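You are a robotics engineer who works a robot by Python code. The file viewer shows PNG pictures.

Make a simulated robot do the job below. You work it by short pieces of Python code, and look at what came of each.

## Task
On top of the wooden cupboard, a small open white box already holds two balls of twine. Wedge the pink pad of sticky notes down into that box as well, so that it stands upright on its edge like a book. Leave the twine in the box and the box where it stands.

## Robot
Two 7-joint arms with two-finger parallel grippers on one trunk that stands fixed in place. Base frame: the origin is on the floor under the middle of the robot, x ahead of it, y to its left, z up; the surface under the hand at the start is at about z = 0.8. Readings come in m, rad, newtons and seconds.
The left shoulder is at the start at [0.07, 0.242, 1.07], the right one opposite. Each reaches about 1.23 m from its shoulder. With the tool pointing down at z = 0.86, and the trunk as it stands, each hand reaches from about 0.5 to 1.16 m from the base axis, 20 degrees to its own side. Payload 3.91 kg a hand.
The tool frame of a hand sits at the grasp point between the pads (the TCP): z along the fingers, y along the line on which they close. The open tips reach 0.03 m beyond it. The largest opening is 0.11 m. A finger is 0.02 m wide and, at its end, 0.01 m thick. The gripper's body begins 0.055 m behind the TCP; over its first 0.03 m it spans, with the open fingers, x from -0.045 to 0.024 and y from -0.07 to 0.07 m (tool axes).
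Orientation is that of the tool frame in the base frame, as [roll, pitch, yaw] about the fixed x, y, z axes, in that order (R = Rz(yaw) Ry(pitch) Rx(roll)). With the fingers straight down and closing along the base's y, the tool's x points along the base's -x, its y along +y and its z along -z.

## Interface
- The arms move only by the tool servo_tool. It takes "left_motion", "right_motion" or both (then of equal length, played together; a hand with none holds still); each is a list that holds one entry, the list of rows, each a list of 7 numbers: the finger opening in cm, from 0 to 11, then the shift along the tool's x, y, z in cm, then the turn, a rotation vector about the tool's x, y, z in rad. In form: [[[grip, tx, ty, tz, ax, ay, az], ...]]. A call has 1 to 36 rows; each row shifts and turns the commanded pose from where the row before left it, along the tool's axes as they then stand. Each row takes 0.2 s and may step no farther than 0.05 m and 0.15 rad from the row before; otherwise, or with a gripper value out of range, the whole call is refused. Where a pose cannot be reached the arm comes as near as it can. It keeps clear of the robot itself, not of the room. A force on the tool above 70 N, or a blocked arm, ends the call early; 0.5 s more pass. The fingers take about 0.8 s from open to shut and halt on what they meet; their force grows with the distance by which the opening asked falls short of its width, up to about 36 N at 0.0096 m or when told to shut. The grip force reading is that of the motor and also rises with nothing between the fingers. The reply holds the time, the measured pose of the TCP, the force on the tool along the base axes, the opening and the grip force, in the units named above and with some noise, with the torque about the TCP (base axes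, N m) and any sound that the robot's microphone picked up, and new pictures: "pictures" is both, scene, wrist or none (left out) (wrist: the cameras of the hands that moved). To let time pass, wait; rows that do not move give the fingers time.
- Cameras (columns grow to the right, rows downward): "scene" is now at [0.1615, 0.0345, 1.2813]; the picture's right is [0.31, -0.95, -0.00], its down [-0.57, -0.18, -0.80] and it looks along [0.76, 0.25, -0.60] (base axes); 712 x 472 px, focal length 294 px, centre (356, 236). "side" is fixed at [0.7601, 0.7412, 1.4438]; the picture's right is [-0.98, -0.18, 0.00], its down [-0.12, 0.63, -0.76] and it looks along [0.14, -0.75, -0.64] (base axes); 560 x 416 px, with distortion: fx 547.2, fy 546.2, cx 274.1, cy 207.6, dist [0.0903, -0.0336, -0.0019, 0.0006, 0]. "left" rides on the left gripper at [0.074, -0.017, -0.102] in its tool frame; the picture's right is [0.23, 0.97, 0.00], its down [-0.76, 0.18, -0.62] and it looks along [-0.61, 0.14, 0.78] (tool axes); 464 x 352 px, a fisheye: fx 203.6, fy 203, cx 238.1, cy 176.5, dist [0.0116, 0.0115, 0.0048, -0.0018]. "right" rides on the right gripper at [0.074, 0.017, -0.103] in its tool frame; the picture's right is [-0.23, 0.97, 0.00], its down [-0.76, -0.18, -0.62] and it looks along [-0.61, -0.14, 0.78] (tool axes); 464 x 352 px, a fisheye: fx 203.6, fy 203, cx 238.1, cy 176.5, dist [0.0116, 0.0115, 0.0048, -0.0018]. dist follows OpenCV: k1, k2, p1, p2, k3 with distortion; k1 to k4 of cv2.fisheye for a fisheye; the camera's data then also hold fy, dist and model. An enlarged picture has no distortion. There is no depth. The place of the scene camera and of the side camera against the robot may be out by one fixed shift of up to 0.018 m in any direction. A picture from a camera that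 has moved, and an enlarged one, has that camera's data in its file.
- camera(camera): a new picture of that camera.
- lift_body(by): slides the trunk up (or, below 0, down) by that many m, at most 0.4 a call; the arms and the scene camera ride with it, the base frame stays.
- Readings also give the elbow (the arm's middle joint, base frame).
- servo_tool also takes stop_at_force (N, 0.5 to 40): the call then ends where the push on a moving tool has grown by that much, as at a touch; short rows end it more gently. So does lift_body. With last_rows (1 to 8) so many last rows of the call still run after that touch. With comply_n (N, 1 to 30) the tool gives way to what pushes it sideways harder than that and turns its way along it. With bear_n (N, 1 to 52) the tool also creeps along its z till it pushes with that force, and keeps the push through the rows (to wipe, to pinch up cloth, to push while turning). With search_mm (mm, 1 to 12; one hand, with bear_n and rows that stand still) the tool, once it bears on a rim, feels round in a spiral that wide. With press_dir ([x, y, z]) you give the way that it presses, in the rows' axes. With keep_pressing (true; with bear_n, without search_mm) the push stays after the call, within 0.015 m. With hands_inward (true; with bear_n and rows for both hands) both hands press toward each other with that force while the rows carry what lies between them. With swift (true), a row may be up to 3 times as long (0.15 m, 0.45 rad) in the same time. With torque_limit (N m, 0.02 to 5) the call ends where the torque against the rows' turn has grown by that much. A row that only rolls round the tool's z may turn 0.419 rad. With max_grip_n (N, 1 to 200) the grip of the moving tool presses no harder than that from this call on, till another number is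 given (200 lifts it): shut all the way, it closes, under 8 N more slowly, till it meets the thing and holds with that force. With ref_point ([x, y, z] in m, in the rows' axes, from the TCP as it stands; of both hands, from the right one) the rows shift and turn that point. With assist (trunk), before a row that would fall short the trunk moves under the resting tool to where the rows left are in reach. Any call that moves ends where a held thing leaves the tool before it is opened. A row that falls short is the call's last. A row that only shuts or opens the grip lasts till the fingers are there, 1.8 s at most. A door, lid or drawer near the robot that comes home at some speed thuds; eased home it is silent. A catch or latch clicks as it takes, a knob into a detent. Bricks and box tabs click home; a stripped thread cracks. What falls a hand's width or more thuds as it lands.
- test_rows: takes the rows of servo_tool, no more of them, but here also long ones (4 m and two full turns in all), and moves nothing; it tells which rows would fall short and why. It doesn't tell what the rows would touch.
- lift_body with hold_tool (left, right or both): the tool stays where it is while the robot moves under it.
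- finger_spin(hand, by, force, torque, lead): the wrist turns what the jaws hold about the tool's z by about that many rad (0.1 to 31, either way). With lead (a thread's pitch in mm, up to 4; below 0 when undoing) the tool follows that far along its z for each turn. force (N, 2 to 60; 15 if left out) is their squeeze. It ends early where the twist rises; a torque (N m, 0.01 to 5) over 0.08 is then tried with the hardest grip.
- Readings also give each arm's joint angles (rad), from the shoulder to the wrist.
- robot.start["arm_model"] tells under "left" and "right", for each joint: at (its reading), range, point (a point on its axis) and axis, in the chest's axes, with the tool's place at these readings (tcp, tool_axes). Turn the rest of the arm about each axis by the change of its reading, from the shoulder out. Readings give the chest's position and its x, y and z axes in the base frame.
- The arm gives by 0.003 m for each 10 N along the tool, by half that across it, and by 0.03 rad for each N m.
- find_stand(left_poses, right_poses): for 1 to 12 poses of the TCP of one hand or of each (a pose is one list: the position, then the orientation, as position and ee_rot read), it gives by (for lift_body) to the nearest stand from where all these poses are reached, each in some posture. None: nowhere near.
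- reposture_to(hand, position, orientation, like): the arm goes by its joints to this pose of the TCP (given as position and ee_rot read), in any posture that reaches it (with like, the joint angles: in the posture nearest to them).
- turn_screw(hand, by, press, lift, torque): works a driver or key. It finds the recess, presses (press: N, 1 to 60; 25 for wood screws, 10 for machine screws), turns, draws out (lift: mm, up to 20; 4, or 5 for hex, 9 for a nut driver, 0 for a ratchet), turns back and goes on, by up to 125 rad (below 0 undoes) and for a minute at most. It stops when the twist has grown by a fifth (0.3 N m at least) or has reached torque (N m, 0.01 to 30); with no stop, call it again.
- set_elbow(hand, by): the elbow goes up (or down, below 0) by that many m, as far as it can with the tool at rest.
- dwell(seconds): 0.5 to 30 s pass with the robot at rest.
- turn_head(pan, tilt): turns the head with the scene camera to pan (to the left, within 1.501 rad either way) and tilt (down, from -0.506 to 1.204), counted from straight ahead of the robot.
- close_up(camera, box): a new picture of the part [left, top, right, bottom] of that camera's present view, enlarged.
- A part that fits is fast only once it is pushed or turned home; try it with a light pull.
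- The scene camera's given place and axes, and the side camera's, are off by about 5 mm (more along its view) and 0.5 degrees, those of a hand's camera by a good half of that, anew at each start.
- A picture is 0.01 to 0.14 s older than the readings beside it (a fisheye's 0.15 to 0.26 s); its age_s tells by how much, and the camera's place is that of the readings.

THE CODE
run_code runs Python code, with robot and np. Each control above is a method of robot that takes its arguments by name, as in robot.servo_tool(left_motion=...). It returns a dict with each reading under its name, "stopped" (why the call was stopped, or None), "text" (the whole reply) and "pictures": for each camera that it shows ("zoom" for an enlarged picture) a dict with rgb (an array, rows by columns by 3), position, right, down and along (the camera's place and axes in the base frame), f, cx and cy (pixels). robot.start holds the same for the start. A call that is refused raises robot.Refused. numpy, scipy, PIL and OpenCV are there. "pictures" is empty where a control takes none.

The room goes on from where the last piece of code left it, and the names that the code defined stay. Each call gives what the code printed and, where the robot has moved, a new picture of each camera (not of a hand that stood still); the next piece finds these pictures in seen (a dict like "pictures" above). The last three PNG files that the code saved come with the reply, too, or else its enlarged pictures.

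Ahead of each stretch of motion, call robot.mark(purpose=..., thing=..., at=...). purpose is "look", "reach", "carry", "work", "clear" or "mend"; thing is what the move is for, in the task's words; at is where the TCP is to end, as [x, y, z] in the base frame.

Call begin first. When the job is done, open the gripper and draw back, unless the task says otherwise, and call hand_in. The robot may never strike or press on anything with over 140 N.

Request:
begin()

```text
The code runs in /workdir/runs/start0.
time_s: 0.0
left_position: [0.6272, 0.3939, 1.0399]
left_ee_rot: [3.142, -0.002, 3.142]
left_wrist_force: [-0.5, 0.1, 0.1]
left_wrist_torque: [0.01, -0.02, 0.0]
left_finger_gap: 0.1102
left_grasp_force: 0.1
left_joint angles: [1.264, 1.15, -0.848, 2.084, 1.674, -2.011, 0.911]
left_elbow: [0.3115, 0.7242, 1.0191]
right_position: [0.8028, -0.2223, 1.1396]
right_ee_rot: [-3.139, 0.0, 3.141]
right_wrist_force: [0.6, -0.7, -0.3]
right_wrist_torque: [-0.03, 0.01, 0.01]
right_finger_gap: 0.1099
right_grasp_force: 0.0
right_joint angles: [1.648, 0.707, -1.168, 1.625, 1.655, -2.014, 0.948]
right_elbow: [0.5003, -0.5685, 1.1171]
trunk travel left (down, up): [-0.515, 0.425]
chest position: [0.0095, 0.001, 1.0703]
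chest axes: [[1.0, 0.0, -0.0092], [0.0, 1.0, -0.0014], [0.0092, 0.0014, 1.0]]
head pan, tilt: [0.318, 0.628]
at 0 s; pictures: scene, right, left, side
```

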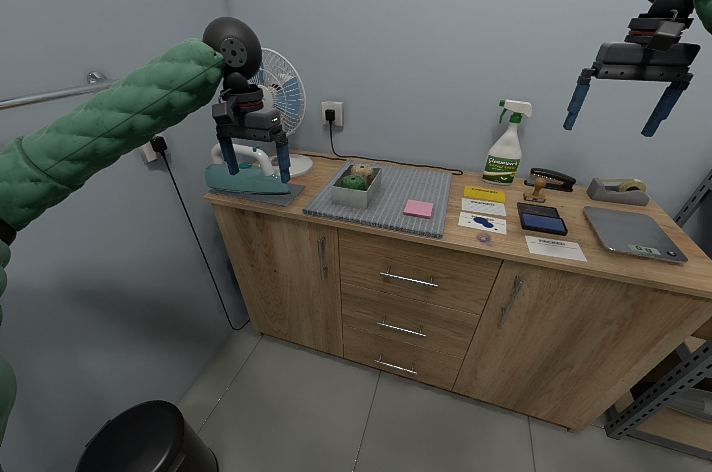

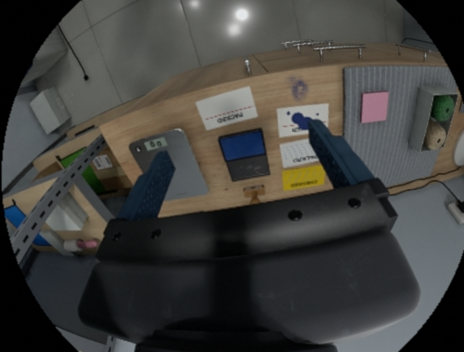

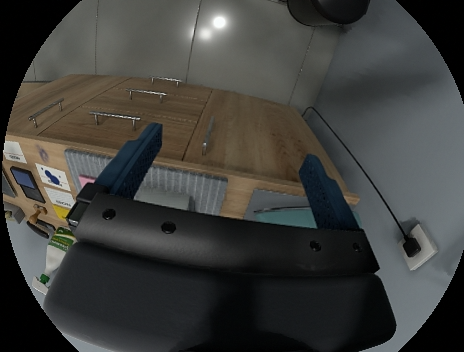

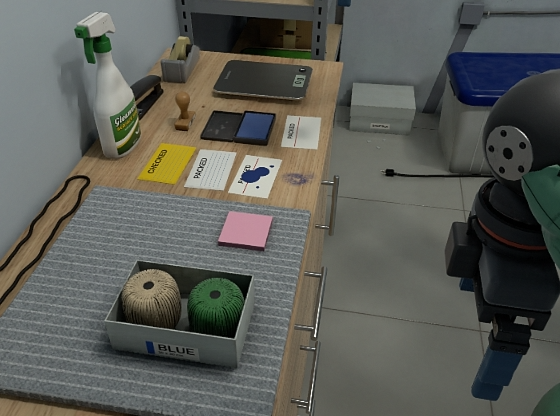

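```python
print(robot.start.keys())
for k,v in robot.start['pictures'].items():
    print(k,{a:b for a,b in v.items() if a!='rgb'})
print(robot.start['arm_model'])
from PIL import Image
z1=robot.close_up(camera='side',box=[90,190,300,380])
z2=robot.close_up(camera='scene',box=[320,150,450,236])
for i,z in enumerate([z1,z2]):
    p=z['pictures']['zoom']; print(p['rgb'].shape,{a:b for a,b in p.items() if a!='rgb'})
    Image.fromarray(p['rgb']).save(f'z{i}.png')
```

```text
dict_keys(['stopped', 'text', 'time_s', 'left_position', 'left_ee_rot', 'left_wrist_force', 'left_wrist_torque', 'left_finger_gap', 'left_grasp_force', 'left_joint angles', 'left_elbow', 'right_position', 'right_ee_rot', 'right_wrist_force', 'right_wrist_torque', 'right_finger_gap', 'right_grasp_force', 'right_joint angles', 'right_elbow', 'trunk travel left (down, up)', 'chest position', 'chest axes', 'head pan, tilt', 'pictures', 'arm_model'])
scene {'position': array([0.1615, 0.0345, 1.2813]), 'right': array([ 0.3124, -0.9499, -0.0016]), 'down': array([-0.5664, -0.1849, -0.8032]), 'along': array([ 0.7627,  0.2518, -0.5958]), 'f': 294.2, 'cx': 356.0, 'cy': 236.0, 'age_s': 0.02}
right {'position': array([ 0.7302, -0.2043,  1.242 ]), 'right': array([ 0.2286,  0.9735, -0.0017]), 'down': array([ 0.762 , -0.1779,  0.6226]), 'along': array([ 0.6059, -0.1436, -0.7825]), 'f': 203.6, 'cx': 238.1, 'cy': 176.5, 'fy': 203.0, 'dist': array([ 0.0116,  0.0115,  0.0048, -0.0018]), 'model': 'fisheye', 'age_s': 0.214}
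left {'position': array([0.5529, 0.3761, 1.1426]), 'right': array([-0.2281,  0.9737, -0.0016]), 'down': array([0.7607, 0.1792, 0.6239]), 'along': array([ 0.6077,  0.1411, -0.7815]), 'f': 203.6, 'cx': 238.1, 'cy': 176.5, 'fy': 203.0, 'dist': array([ 0.0116,  0.0115,  0.0048, -0.0018]), 'model': 'fisheye', 'age_s': 0.198}
side {'position': array([0.7601, 0.7412, 1.4438]), 'right': array([-0.9838, -0.1792,  0.    ]), 'down': array([-0.1154,  0.6338, -0.7648]), 'along': array([ 0.137 , -0.7525, -0.6442]), 'f': 547.2, 'cx': 274.1, 'cy': 207.6, 'fy': 546.2, 'dist': array([ 0.0903, -0.0336, -0.0019,  0.0006,  0.    ]), 'model': 'radial', 'age_s': 0.023}
{'left': {'at': [1.26379, 1.15, -0.84893, 2.08392, 1.67395, -2.00992, 0.91036], 'range': [[-1.15192, 2.96706], [-0.40143, 2.56563], [-2.56563, 2.56563], [0.03491, 2.51327], [-2.86234, 2.86234], [-2.00713, 2.00713], [-3.00197, 3.00197]], 'point': [[0.0601, 0.1544, 0.0015], [0.0601, 0.241, 0.0016], [0.1235, 0.3891, -0.0176], [0.3028, 0.7233, -0.0465], [0.4185, 0.6329, 0.0266], [0.6044, 0.3899, 0.1736], [0.6054, 0.3901, 0.1186]], 'axis': [[0.0, -1.0, -0.0014], [0.2934, -0.0013, 0.956], [-0.3905, -0.9129, 0.1186], [0.3563, -0.2687, -0.8949], [-0.5479, 0.7158, -0.433], [-0.7896, -0.6135, -0.015], [-0.0173, -0.0022, 0.9998]], 'slides': [False, False, False, False, False, False, False], 'tcp': [0.6077, 0.3904, -0.0163], 'tool_axes': [[-0.9998, 0.0001, -0.0173], [0.0, 1.0, 0.0022], [0.0173, 0.0022, -0.9998]]}, 'right': {'at': [1.64742, 0.70599, -1.16815, 1.62438, 1.65387, -2.01341, 0.94736], 'range': [[-1.15192, 2.96706], [-0.40143, 2.56563], [-2.56563, 2.56563], [0.03491, 2.51327], [-2.86234, 2.86234], [-2.00713, 2.00713], [-3.00197, 3.00197]], 'point': [[0.0601, -0.1573, 0.0011], [0.0601, -0.244, 0.001], [0.1831, -0.3492, 0.0114], [0.491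, -0.5689, 0.0522], [0.6032, -0.4745, 0.1255], [0.7796, -0.2256, 0.2744], [0.7806, -0.2255, 0.2194]], 'axis': [[0.0, -1.0, -0.0014], [0.0858, 0.0014, -0.9963], [0.7581, -0.6489, 0.0644], [-0.3322, -0.2994, 0.8944], [0.5197, 0.7333, 0.4384], [0.812, -0.5836, 0.0136], [0.0176, 0.0012, -0.9998]], 'slides': [False, False, False, False, False, False, False], 'tcp': [0.7829, -0.2253, 0.0844], 'tool_axes': [[-0.9998, -0.0003, -0.0176], [-0.0003, 1.0, 0.0012], [0.0176, 0.0012, -0.9998]]}}
(414, 560, 3) {'position': array([0.7601, 0.7412, 1.4438]), 'right': array([-0.9838, -0.1792,  0.    ]), 'down': array([-0.1154,  0.6338, -0.7648]), 'along': array([ 0.137 , -0.7525, -0.6442]), 'f': 1196.8, 'cx': 451.1, 'cy': 38.4, 'age_s': 0.023}
(472, 712, 3) {'position': array([0.1615, 0.0345, 1.2813]), 'right': array([ 0.3124, -0.9499, -0.0016]), 'down': array([-0.5664, -0.1849, -0.8032]), 'along': array([ 0.7627,  0.2518, -0.5958]), 'f': 1611.2, 'cx': 197.2, 'cy': 471.5, 'age_s': 0.02}
at 0 s; pictures: z0.png, z1.png
```

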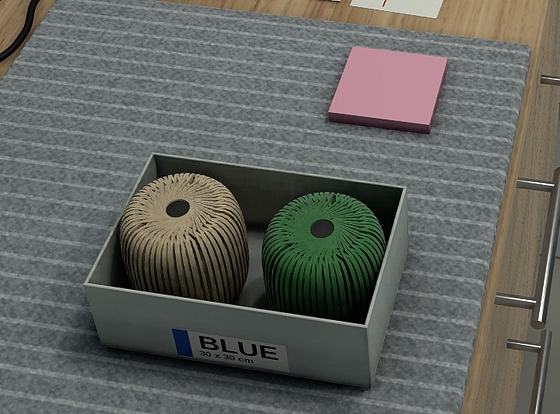

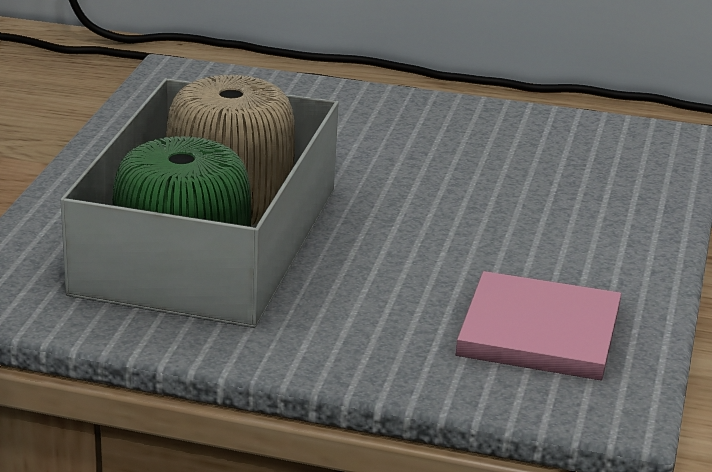

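```python
import cv2
Z={}
def zoom(name,cam,box,scale=2):
    z=robot.close_up(camera=cam,box=box)['pictures']['zoom']; Z[name]=z
    im=Image.fromarray(z['rgb']); im=im.resize((im.width*scale,im.height*scale),Image.LANCZOS); im.save(name+'.png'); return z
def ray(p,u,v):
    fx=p['f'];fy=p.get('fy',fx)
    m=p.get('model')
    K=np.array([[fx,0,p['cx']],[0,fy,p['cy']],[0,0,1.]])
    pt=np.array([[[u,v]]],float)
    if m=='fisheye': x,y=cv2.fisheye.undistortPoints(pt,K,np.array(p['dist'],float))[0,0]
    elif m=='radial': x,y=cv2.undistortPoints(pt,K,np.array(p['dist'],float))[0,0]
    else: x,y=(u-p['cx'])/fx,(v-p['cy'])/fy
    d=x*p['right']+y*p['down']+p['along']; return np.array(p['position']),d/np.linalg.norm(d)
def proj(p,X):
    X=np.atleast_2d(X).astype(float)-p['position']
    c=np.stack([X@p['right'],X@p['down'],X@p['along']],1)
    fx=p['f'];fy=p.get('fy',fx);m=p.get('model')
    K=np.array([[fx,0,p['cx']],[0,fy,p['cy']],[0,0,1.]])
    if m=='fisheye': return cv2.fisheye.projectPoints(c[None],np.zeros(3),np.zeros(3),K,np.array(p['dist'],float))[0].reshape(-1,2)
    return cv2.projectPoints(c,np.zeros(3),np.zeros(3),K,np.array(p['dist'],float) if m else None)[0].reshape(-1,2)
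def tri(*rs):
    A=np.zeros((3,3));b=np.zeros(3)
    for o,d in rs:
        M=np.eye(3)-np.outer(d,d);A+=M;b+=M@o
    X=np.linalg.solve(A,b); return X,[np.linalg.norm(np.cross(X-o,d)) for o,d in rs]
def onz(r,z):
    o,d=r; return o+d*(z-o[2])/d[2]
np.set_printoptions(precision=4,suppress=True,linewidth=160)
A=z1['pictures']['zoom'];B=z2['pictures']['zoom']
pts={'pad far-left':((329,112),(483,272)),'pad far-right':((353,46),(621,292)),'pad near-right':((447,57),(605,364)),'pad near-left':((431,124),(457,340)),
'box FL':((84,285),(167,80)),'box FR':((152,153),(338,101)),'box NR':((406,188),(257,229)),'box NL':((366,326),(62,199)),'box NL bottom':((368,390),(67,294)),'green':((322,228),(181,158)),'beige':((177,208),(231,93))}
for k,(a,b) in pts.items():
    print(k,*tri(ray(A,*a),ray(B,*b)))
zoom('sbox','side',[100,250,260,370]);zoom('spad','side',[200,195,293,265]);zoom('rbox','right',[350,75,464,161])
```

```text
pad far-left [0.9624 0.1296 0.8345] [np.float64(0.0010192914037674332), np.float64(0.0010192914037675232)]
pad far-right [0.963  0.0539 0.8348] [np.float64(0.0008799201439557573), np.float64(0.0008799201439557095)]
pad near-right [0.8881 0.0534 0.8342] [np.float64(0.0012161595507458798), np.float64(0.001216159550745944)]
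pad near-left [0.8858 0.1296 0.8353] [np.float64(0.0012049654612492086), np.float64(0.0012049654612493873)]
box FL [1.0492 0.3462 0.8843] [np.float64(0.0006117754376134123), np.float64(0.000611775437613557)]
box FR [1.0492 0.238  0.8851] [np.float64(0.0005492229980700628), np.float64(0.0005492229980699999)]
box NR [0.8803 0.2383 0.8848] [np.float64(0.000705278459698003), np.float64(0.0007052784596981114)]
box NL [0.88   0.3465 0.8855] [np.float64(0.0013784133479193801), np.float64(0.0013784133479192151)]
box NL bottom [0.8815 0.3479 0.8255] [np.float64(0.000833792613367185), np.float64(0.0008337926133671948)]
green [0.9191 0.2926 0.8995] [np.float64(0.0012159078935135978), np.float64(0.0012159078935138805)]
beige [1.0096 0.2926 0.8995] [np.float64(0.0009366042529432513), np.float64(0.0009366042529430144)]
at 0 s; pictures: sbox.png, spad.png, rbox.png
```

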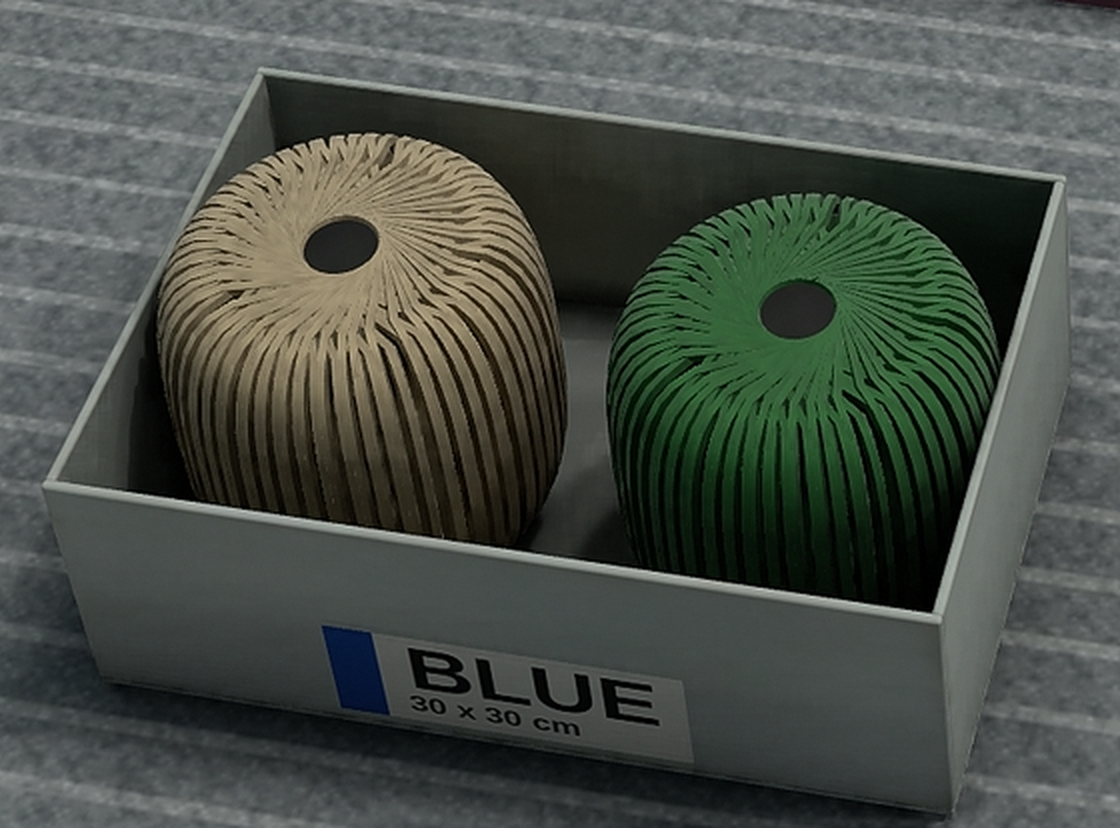

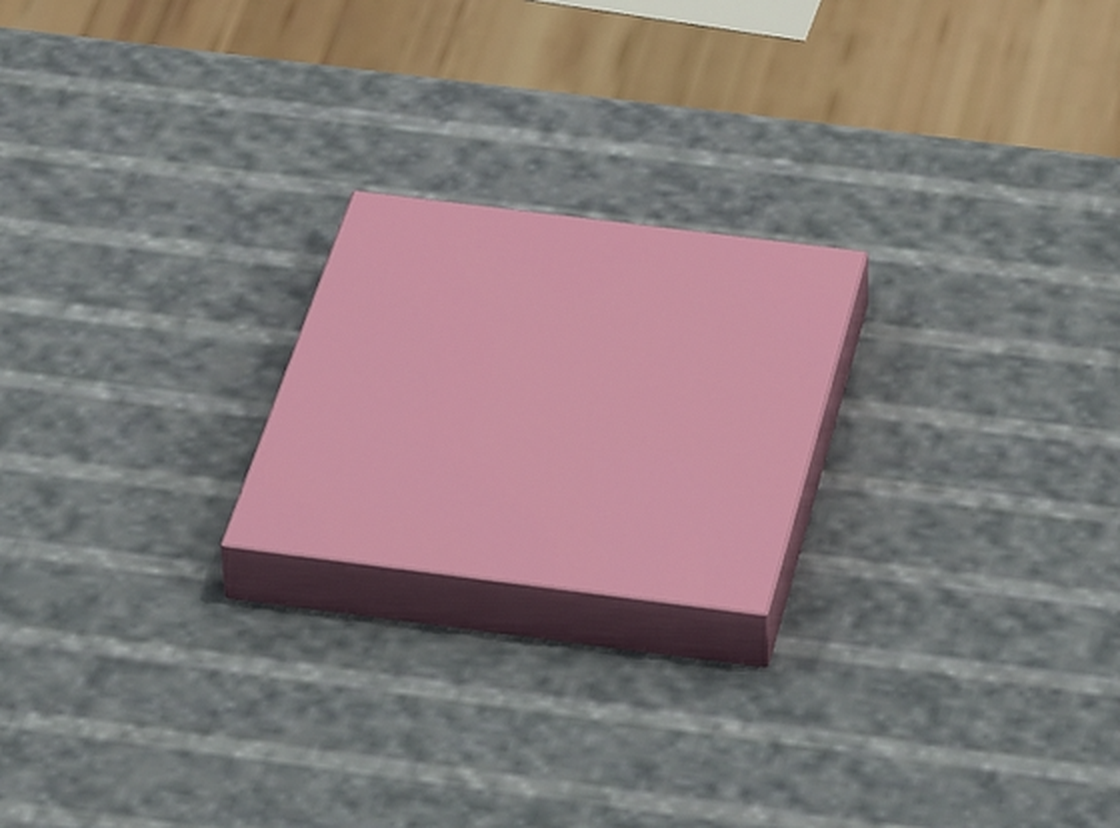

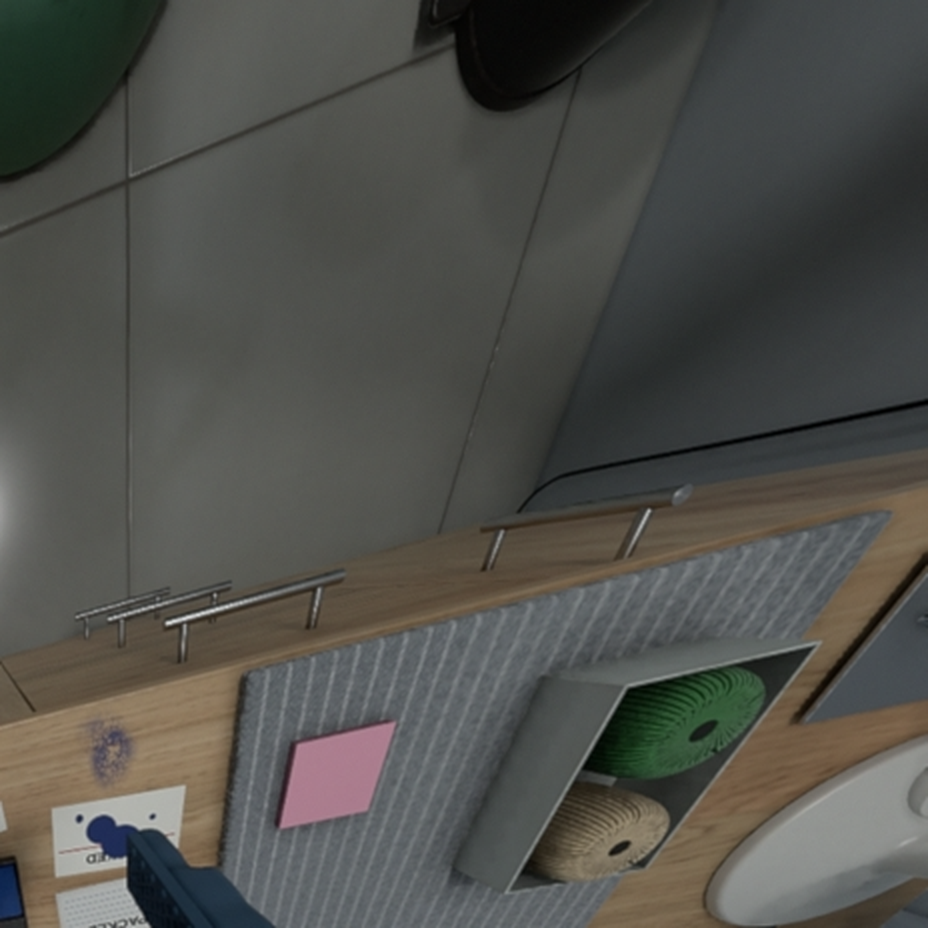

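```python
def r2(n,u,v,s=2): return ray(Z[n],(u+.5)/s-.5,(v+.5)/s-.5)
P={k:tri(ray(A,*a),ray(B,*b))[0] for k,(a,b) in pts.items()}
rb={'pad near-right':(294,742),'pad near-left':(396,720),'pad far-left':(369,811),'pad far-right':(280,828),'box NR':(625,686),'box NL':(820,642),'box FR':(506,892),'green':(703,731),'beige':(620,848)}
for k,uv in rb.items():
    print(k,P[k],onz(r2('rbox',*uv),P[k][2])-P[k])
# pad thickness
for top,bot in [((222,546),(226,598)),((767,615),(768,666))]:
    T=onz(r2('spad',*top),0.8347); X,_=tri(r2('spad',*bot),(T,np.array([0,0,1.]))); print(T,X,T[2]-X[2])
for uv in [(355,191),(867,253)]: print(onz(r2('spad',*uv),0.8347))
# ball radii
for k,uvs in {'beige':[(567,380),(158,320),(540,520),(555,300)],'green':[(607,410),(1000,360),(620,520)]}.items():
    for uv in uvs:
        X,e=tri(r2('sbox',*uv),(P[k],np.array([0,0,1.]))); print(k,X,2*e[0])
zoom('lh_side','side',[420,210,560,410]);zoom('lh_scene','scene',[180,70,330,190]);zoom('rh_scene','scene',[540,0,712,145])
```

```text
pad near-right [0.8881 0.0534 0.8342] [-0.0108 -0.0108  0.    ]
pad near-left [0.8858 0.1296 0.8353] [-0.0076 -0.0115  0.    ]
pad far-left [0.9624 0.1296 0.8345] [-0.008  -0.0087 -0.    ]
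pad far-right [0.963  0.0539 0.8348] [-0.0102 -0.0084  0.    ]
box NR [0.8803 0.2383 0.8848] [-0.0075 -0.0162  0.    ]
box NL [0.88   0.3465 0.8855] [-0.0075 -0.0198  0.    ]
box FR [1.0492 0.238  0.8851] [-0.015  -0.0155  0.    ]
green [0.9191 0.2926 0.8995] [-0.009  -0.0188  0.    ]
beige [1.0096 0.2926 0.8995] [-0.0124 -0.0185  0.    ]
[0.9636 0.1286 0.8347] [0.9637 0.1286 0.8249] 0.009830128393035875
[0.8879 0.1284 0.8347] [0.8879 0.1284 0.8251] 0.009633027473952893
[0.9638 0.0528 0.8347]
[0.8882 0.053  0.8347]
beige [0.9925 0.2847 0.8499] 0.03771602128329144
beige [1.0245 0.3023 0.8951] 0.03550944896016321
beige [0.9972 0.2866 0.8076] 0.02758082312571089
beige [0.9924 0.2846 0.874 ] 0.037978291522999634
green [0.9365 0.3003 0.8828] 0.03799753848454172
green [0.9014 0.2878 0.8828] 0.03677943303670112
green [0.9368 0.3005 0.85  ] 0.038822297885879285
at 0 s; pictures: lh_side.png, lh_scene.png, rh_scene.png
```

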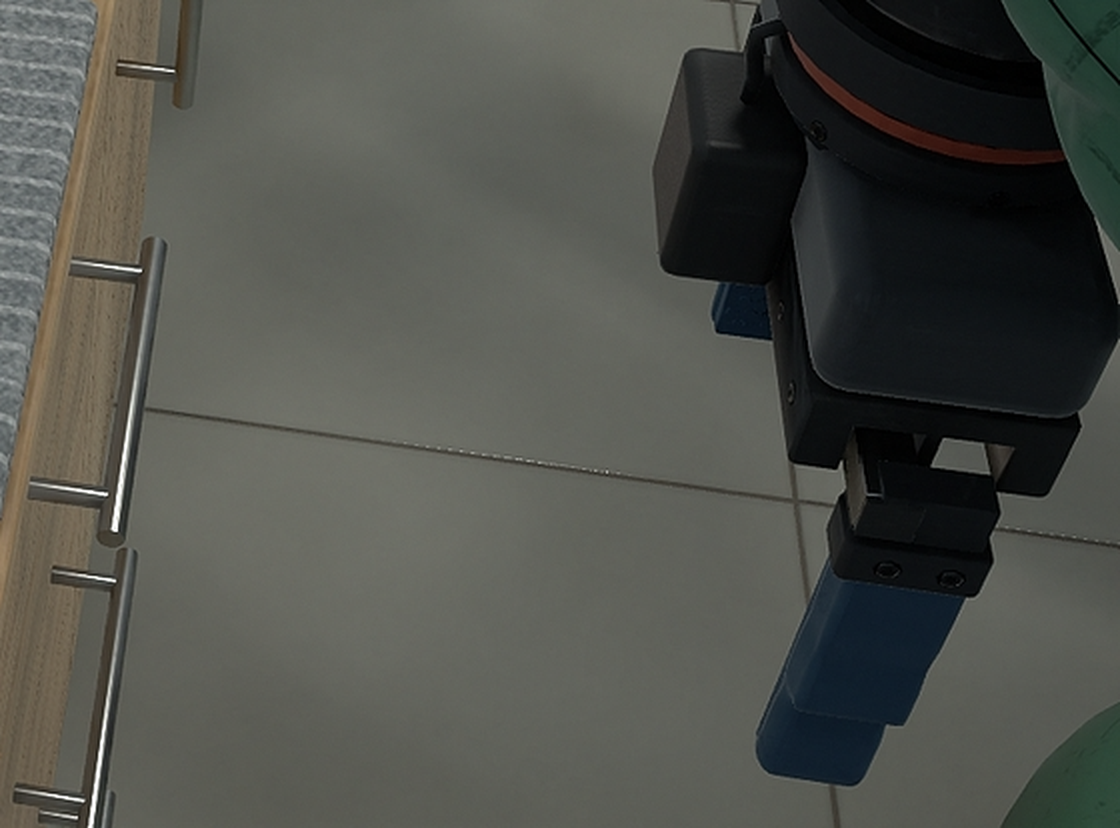

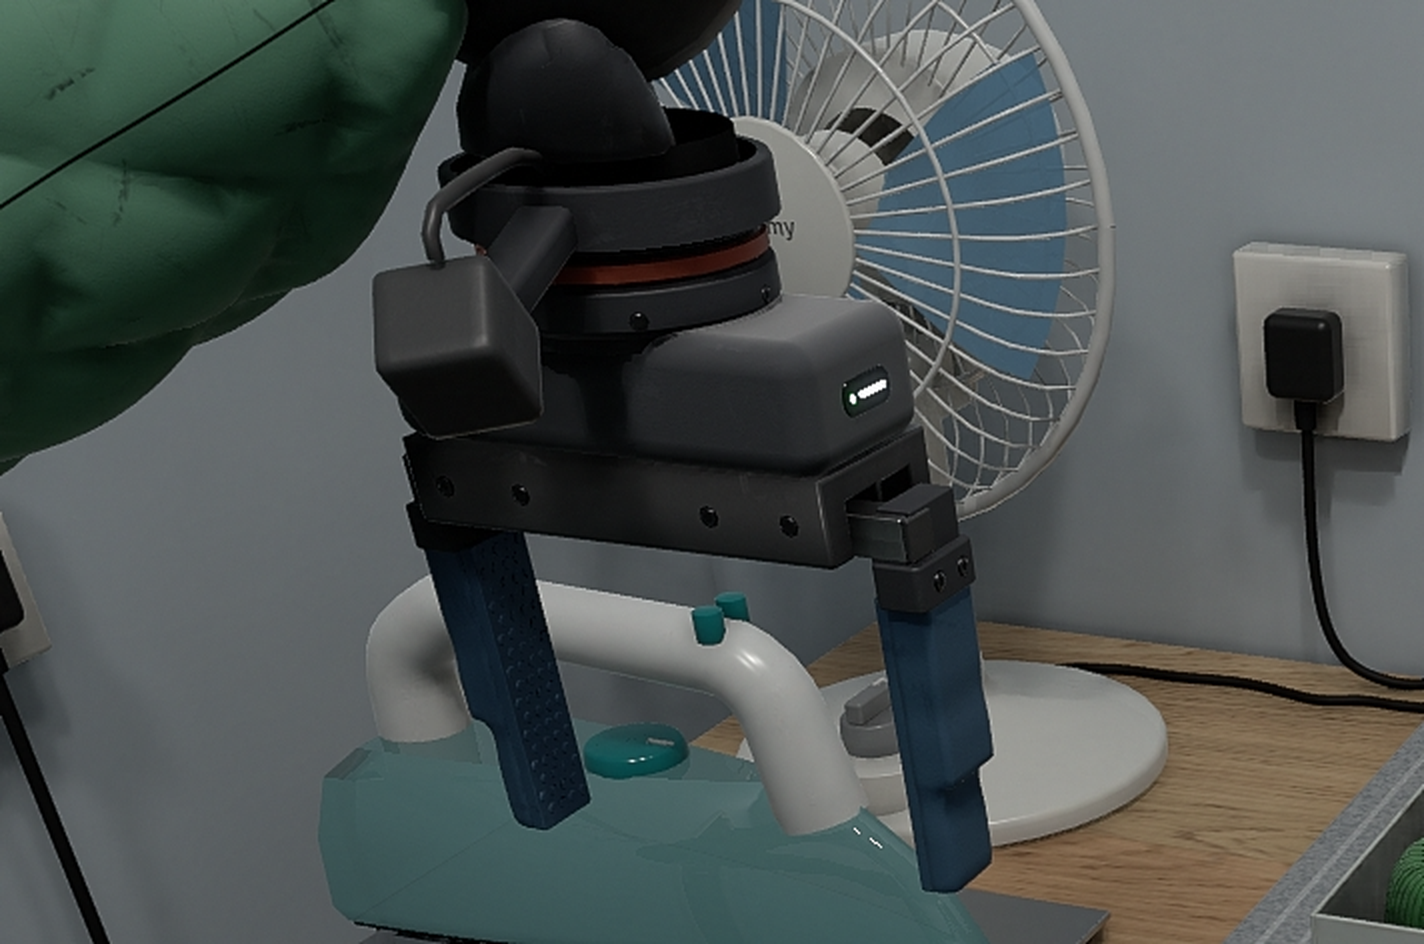

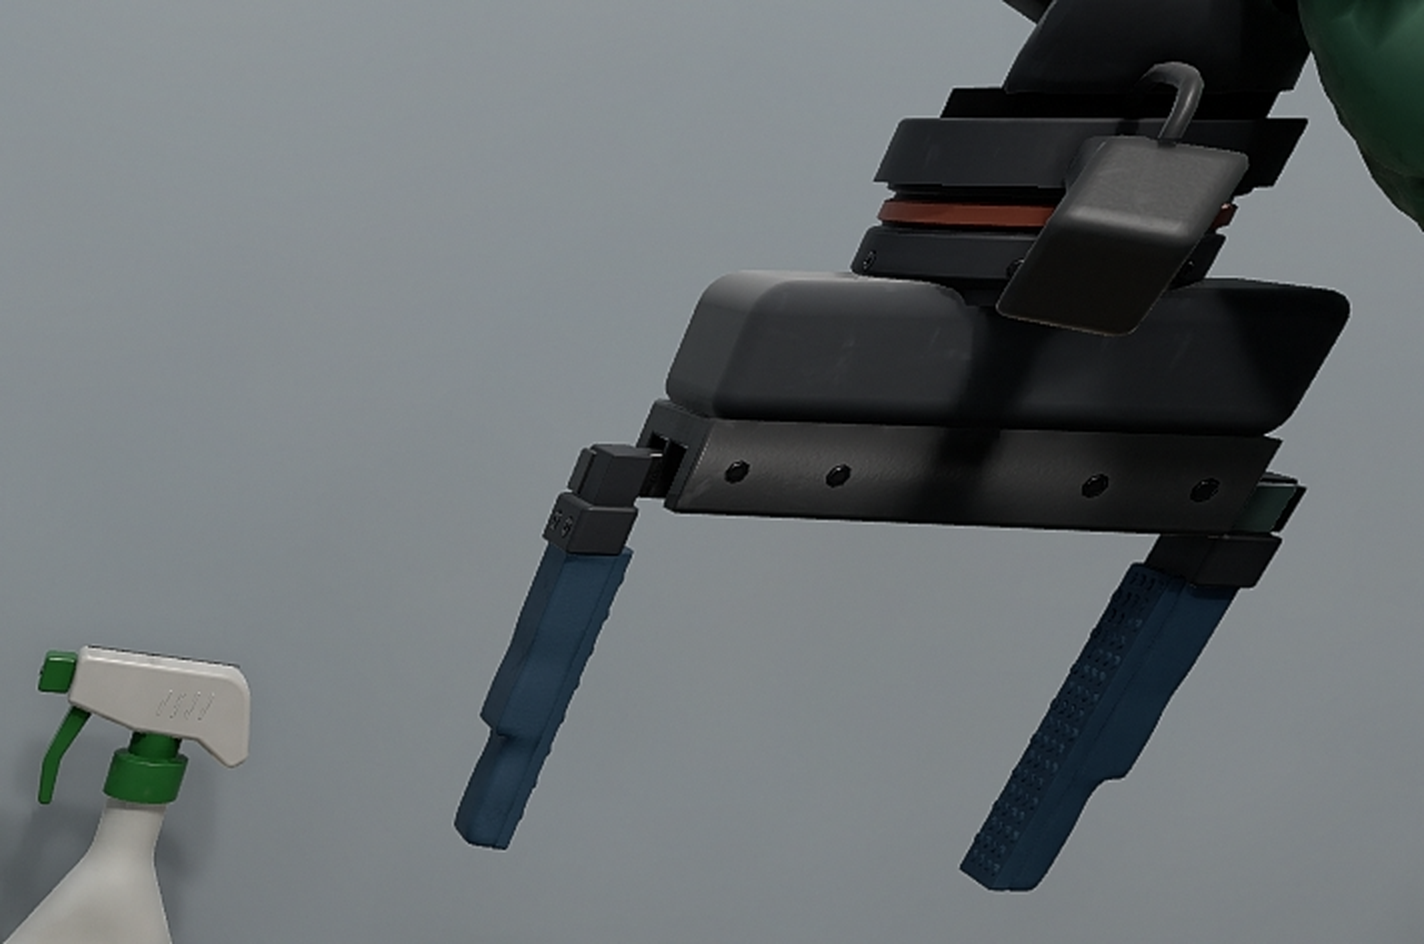

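```python
from scipy.spatial.transform import Rotation as Rot, Slerp
from PIL import ImageDraw
S=robot.start
def pose(r,h='left'): return np.array(r[h+'_position']),Rot.from_euler('xyz',r[h+'_ee_rot']).as_matrix()
def p2(n,X,s=2): return (proj(Z[n],X)+.5)*s-.5
def fingerpts(r,h):
    p,R=pose(r,h);g=r[h+'_finger_gap']/2;L=[]
    for s in(-1,1):
        L.append(np.array([p+R@np.array([x,s*y,0.03]) for x,y in[(-.01,g),(.01,g),(.01,g+.01),(-.01,g+.01),(-.01,g)]]))
    return L
def overlay(n,lines,out=None,s=2,col='red'):
    im=Image.open(n+'.png').convert('RGB');d=ImageDraw.Draw(im)
    for l in lines: d.line([tuple(q) for q in p2(n,l,s)],fill=col,width=1)
    im.save(out or n+'_o.png')
# tip centres seen
obs=[('lh_side','left',+1,(815,765)),('lh_scene','left',+1,(552,813)),('lh_scene','left',-1,(956,874)),('rh_scene','right',+1,(484,836)),('rh_scene','right',-1,(1000,878))]
As=[];bs=[]
for n,h,s,uv in obs:
    p,R=pose(S,h);X=p+R@np.array([0,s*0.06,0.03]);o,d=r2(n,*uv);M=np.eye(3)-np.outer(d,d)
    print(n,h,s,M@(X-o),p2(n,X));As.append(M);bs.append(M@(X-o))
print('shift',np.linalg.lstsq(np.vstack(As),np.hstack(bs),rcond=None)[0])
overlay('lh_side',fingerpts(S,'left'));overlay('lh_scene',fingerpts(S,'left'))
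t=np.linspace(0,2*np.pi,80)
overlay('sbox',[np.stack([P[k][0]+.0375*np.cos(t),P[k][1]+.0375*np.sin(t),0*t+z],1) for k in('green','beige') for z in(.85,.8635,.877)])
```

```text
lh_side left 1 [-0.0012  0.003  -0.0017] [[820.5504 783.1059]]
lh_scene left 1 [-0.0016 -0.0037 -0.0089] [[568.3801 848.0216]]
lh_scene left -1 [-0.0029 -0.003  -0.0086] [[965.9759 911.086 ]]
rh_scene right 1 [-0.0025 -0.001  -0.0086] [[476.7563 869.6618]]
rh_scene right -1 [-0.0022 -0.0001 -0.0084] [[985.0276 912.2256]]
shift [-0.0016 -0.0017 -0.009 ]
at 0 s; pictures: lh_side_o.png, lh_scene_o.png, sbox_o.png
```

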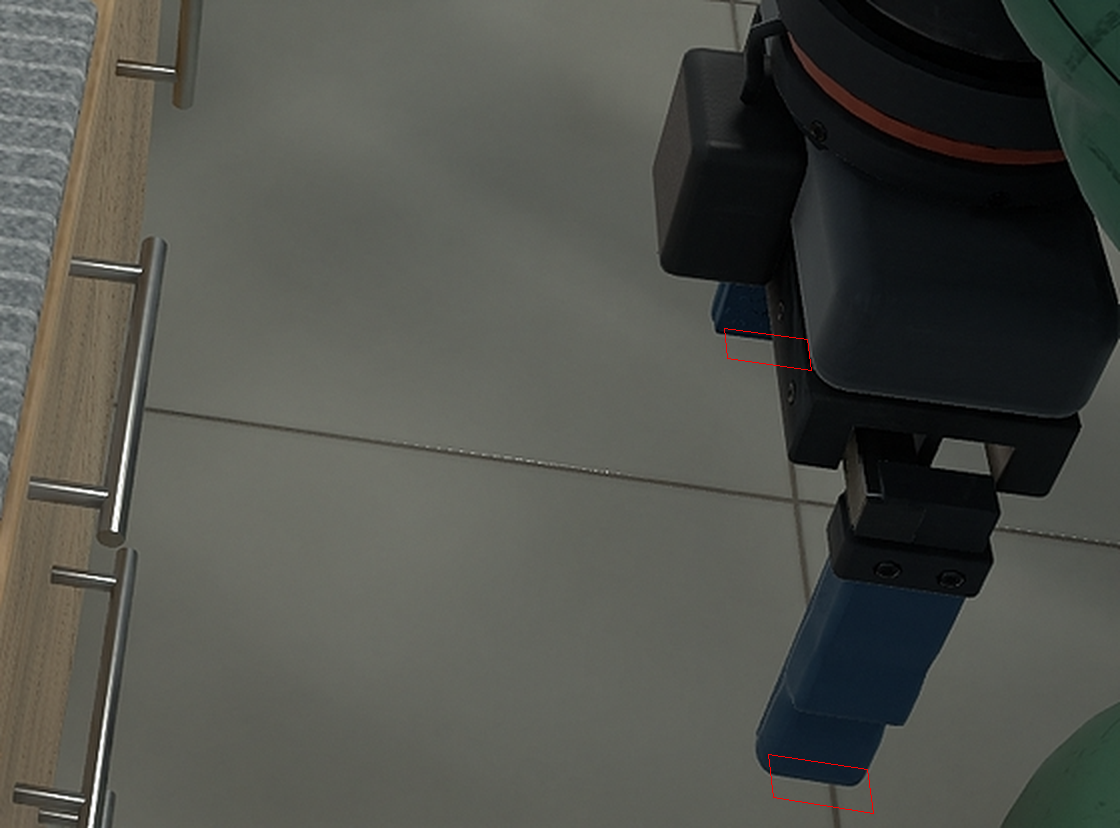

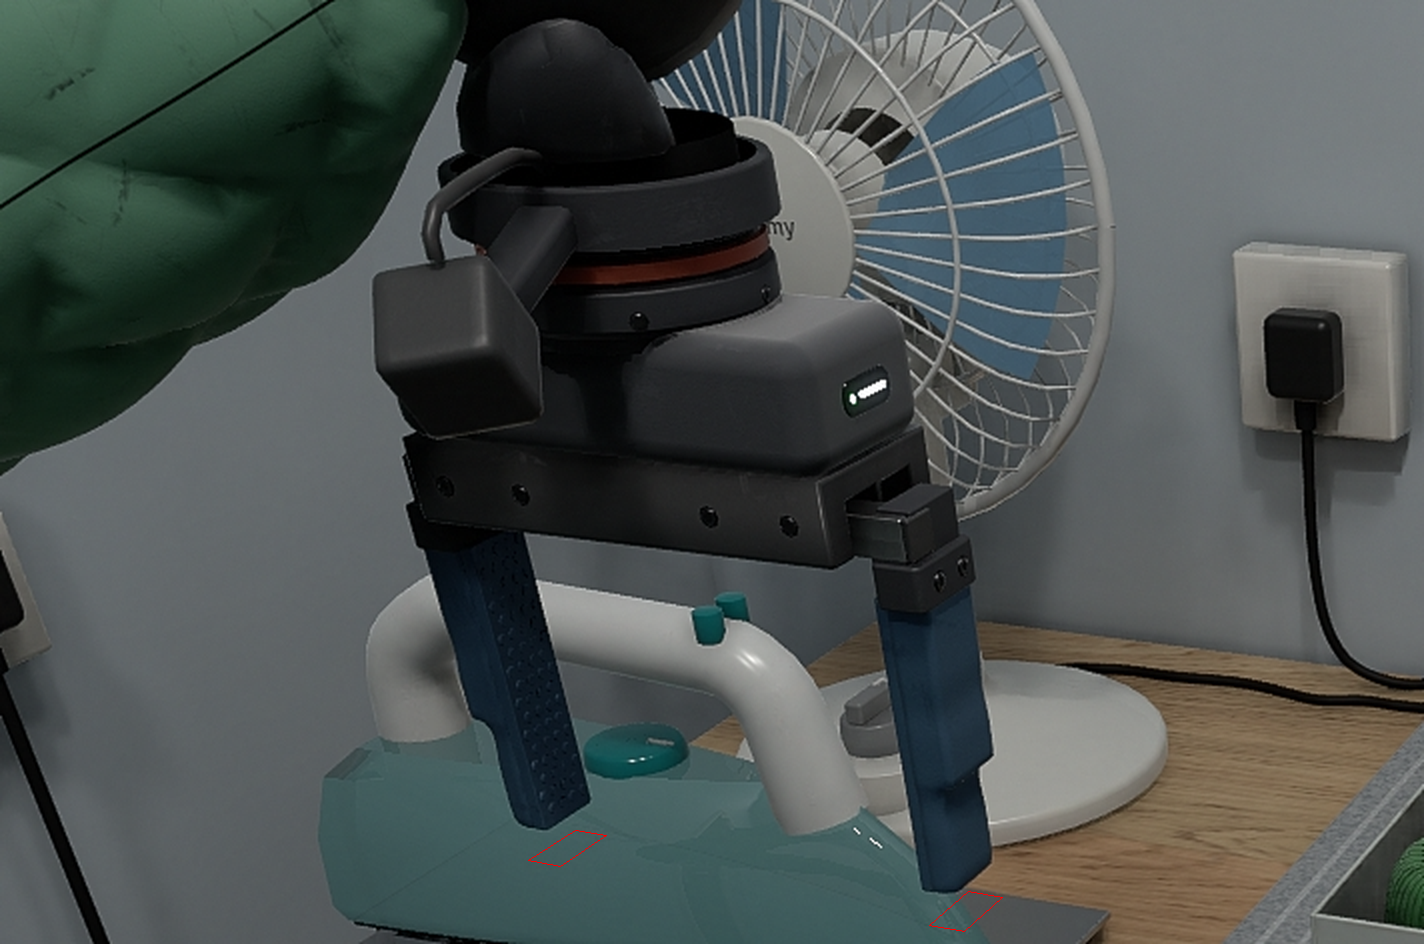

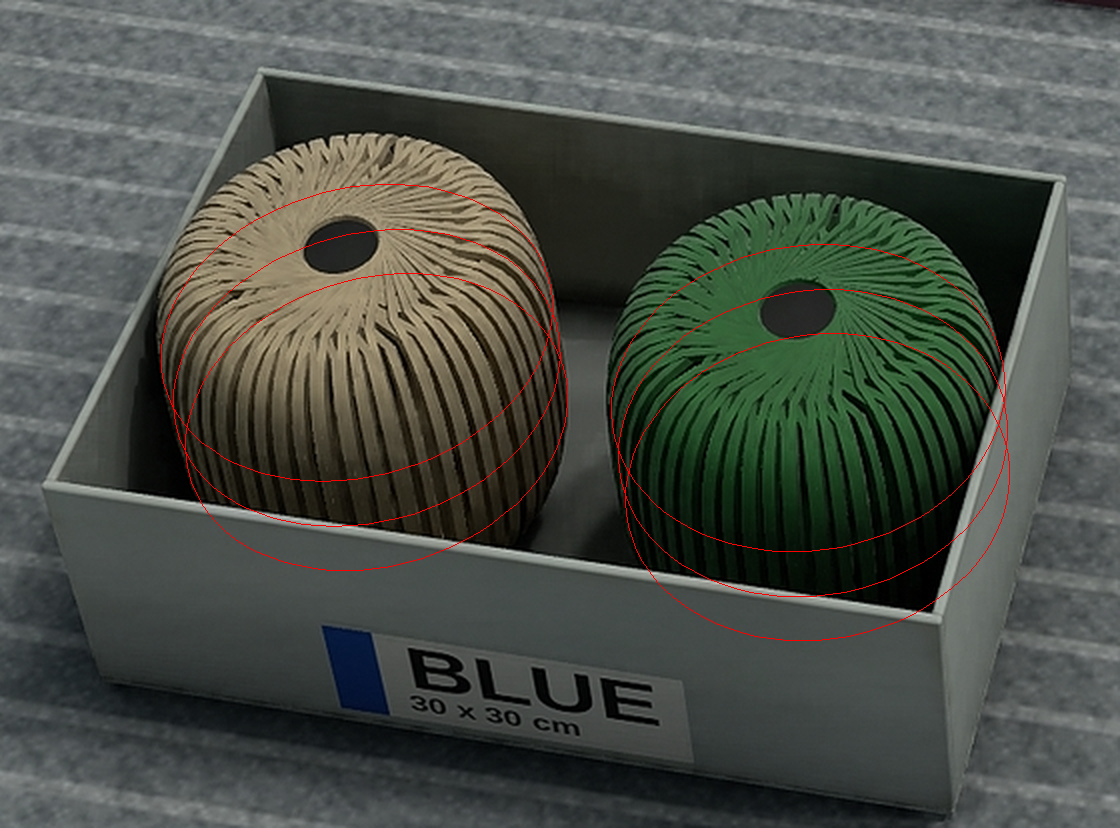

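```python
R0=np.diag([-1.,1,-1])
def Ry(a): return Rot.from_euler('y',a,degrees=True).as_matrix()
def rows_from(p,R,poses,grip):
    rows=[]
    for i,(q,Q) in enumerate(poses):
        g=grip[i] if hasattr(grip,'__len__') else grip
        rows.append([float(g),*(R.T@(q-p)*100).tolist(),*Rot.from_matrix(R.T@Q).as_rotvec().tolist()]);p,R=q,Q
    return rows
pL,RL=pose(S)
for th in(20,25,30,35):
    way=[(np.array([.83,.09,.875]),Ry(th-90)@R0),(np.array([.872,.09,.84]),Ry(th-90)@R0),(np.array([.88,.11,.95]),Ry(th-60)@R0),(np.array([.98,.291,1.0]),Ry(th)@R0),(np.array([.98,.291,.905]),Ry(th)@R0)]
    print(th,robot.test_rows(left_motion=[rows_from(pL,RL,way,10)])['text'])
sd=S['pictures']['side'];sc=S['pictures']['scene']
for uv in[(343,63),(320,200),(290,400),(82,165),(20,235)]: print(uv,onz(ray(sd,*uv),0.812))
for uv in[(309,212),(275,410)]: print(uv,onz(ray(sd,*uv),0.825))
print('fan base',onz(r2('lh_scene',1165,745),0.82),onz(r2('lh_scene',960,745),0.82))
o,d=r2('lh_scene',1112,230);print('fan rim',[o+d*(x-o[0])/d[0] for x in(1.0,1.1,1.15)])
```

```text
20 every row is in reach
25 every row is in reach
30 every row is in reach
35 every row is in reach
(343, 63) [ 0.8235 -0.5993  0.812 ]
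(320, 200) [ 0.8161 -0.0329  0.812 ]
(290, 400) [0.8076 0.3694 0.812 ]
(82, 165) [ 1.2864 -0.0564  0.812 ]
(20, 235) [1.2978 0.1493 0.812 ]
(309, 212) [0.8299 0.0192 0.825 ]
(275, 410) [0.8224 0.3932 0.825 ]
fan base [1.1444 0.5376 0.82  ] [1.1129 0.6347 0.82  ]
fan rim [array([1.    , 0.4655, 1.09  ]), array([1.1   , 0.5168, 1.0672]), array([1.15  , 0.5425, 1.0557])]
at 0 s; pictures: scene, side
```

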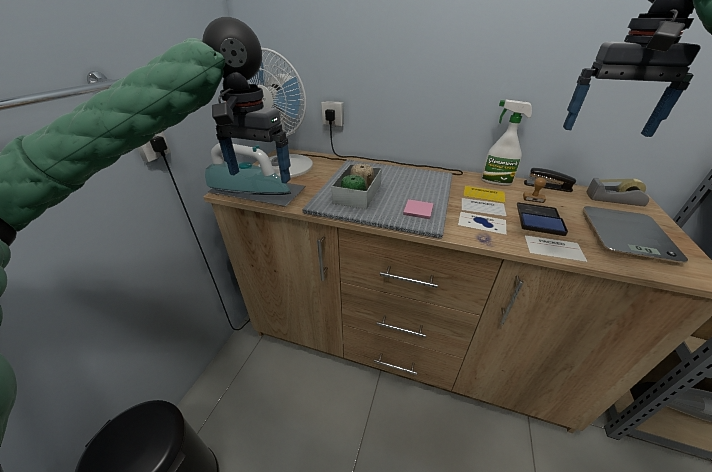

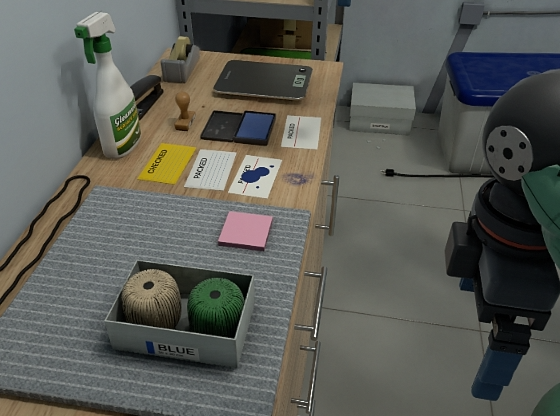

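```python
TH=25
Rp=Ry(TH-90)@R0;Ri=Ry(TH)@R0
def ease(n): 
    t=np.arange(1,n+1)/n; return t*t*(3-2*t)
def line(p,R,q,Q,n,s=None):
    s=ease(n) if s is None else s
    sl=Slerp([0,1],Rot.from_matrix([R,Q])); return [(p+(q-p)*u,sl(min(u,1)).as_matrix()) for u in s]
pre=np.array([.838,.090,.868])
rows=rows_from(pL,RL,line(pL,RL,pre,Rp,14),9.8)
print(robot.test_rows(left_motion=[rows])['text'])
robot.mark(purpose='reach',thing='pink pad of sticky notes',at=[.870,.090,.837])
r=robot.servo_tool(left_motion=[rows],pictures='none');print(r['text'])
zoom('a_side','side',[200,160,360,280]);zoom('a_scene','scene',[360,160,490,246]);zoom('a_left','left',[130,90,350,256])
```

```text
every row is in reach
time_s: 4.0
left_position: [0.8378, 0.0892, 0.8692]
left_ee_rot: [3.141, 1.133, -3.141]
left_wrist_force: [0.5, 0.5, -0.3]
left_wrist_torque: [0.03, 0.02, -0.01]
left_finger_gap: 0.0978
left_grasp_force: 0.2
left_joint angles: [1.117, 0.67, -1.257, 2.023, 0.173, -1.374, 1.288]
left_elbow: [0.4748, 0.5494, 0.8858]
right_position: [0.804, -0.2236, 1.1389]
right_ee_rot: [-3.139, -0.001, 3.141]
right_wrist_force: [0.0, -0.7, -0.4]
right_wrist_torque: [-0.02, -0.01, 0.0]
right_finger_gap: 0.1099
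right_grasp_force: 0.1
right_joint angles: [1.648, 0.705, -1.168, 1.627, 1.655, -2.016, 0.951]
right_elbow: [0.5003, -0.5685, 1.1171]
left joints allow a turn about the tool's z of: [5.236, -2.793]
trunk travel left (down, up): [-0.515, 0.425]
chest position: [0.0108, -0.0005, 1.0697]
chest axes: [[0.9999, -0.0001, -0.0103], [0.0001, 1.0, 0.0005], [0.0103, -0.0005, 0.9999]]
head pan, tilt: [0.318, 0.628]
at 4 s; pictures: scene, left, side, a_side.png, a_scene.png, a_left.png
```

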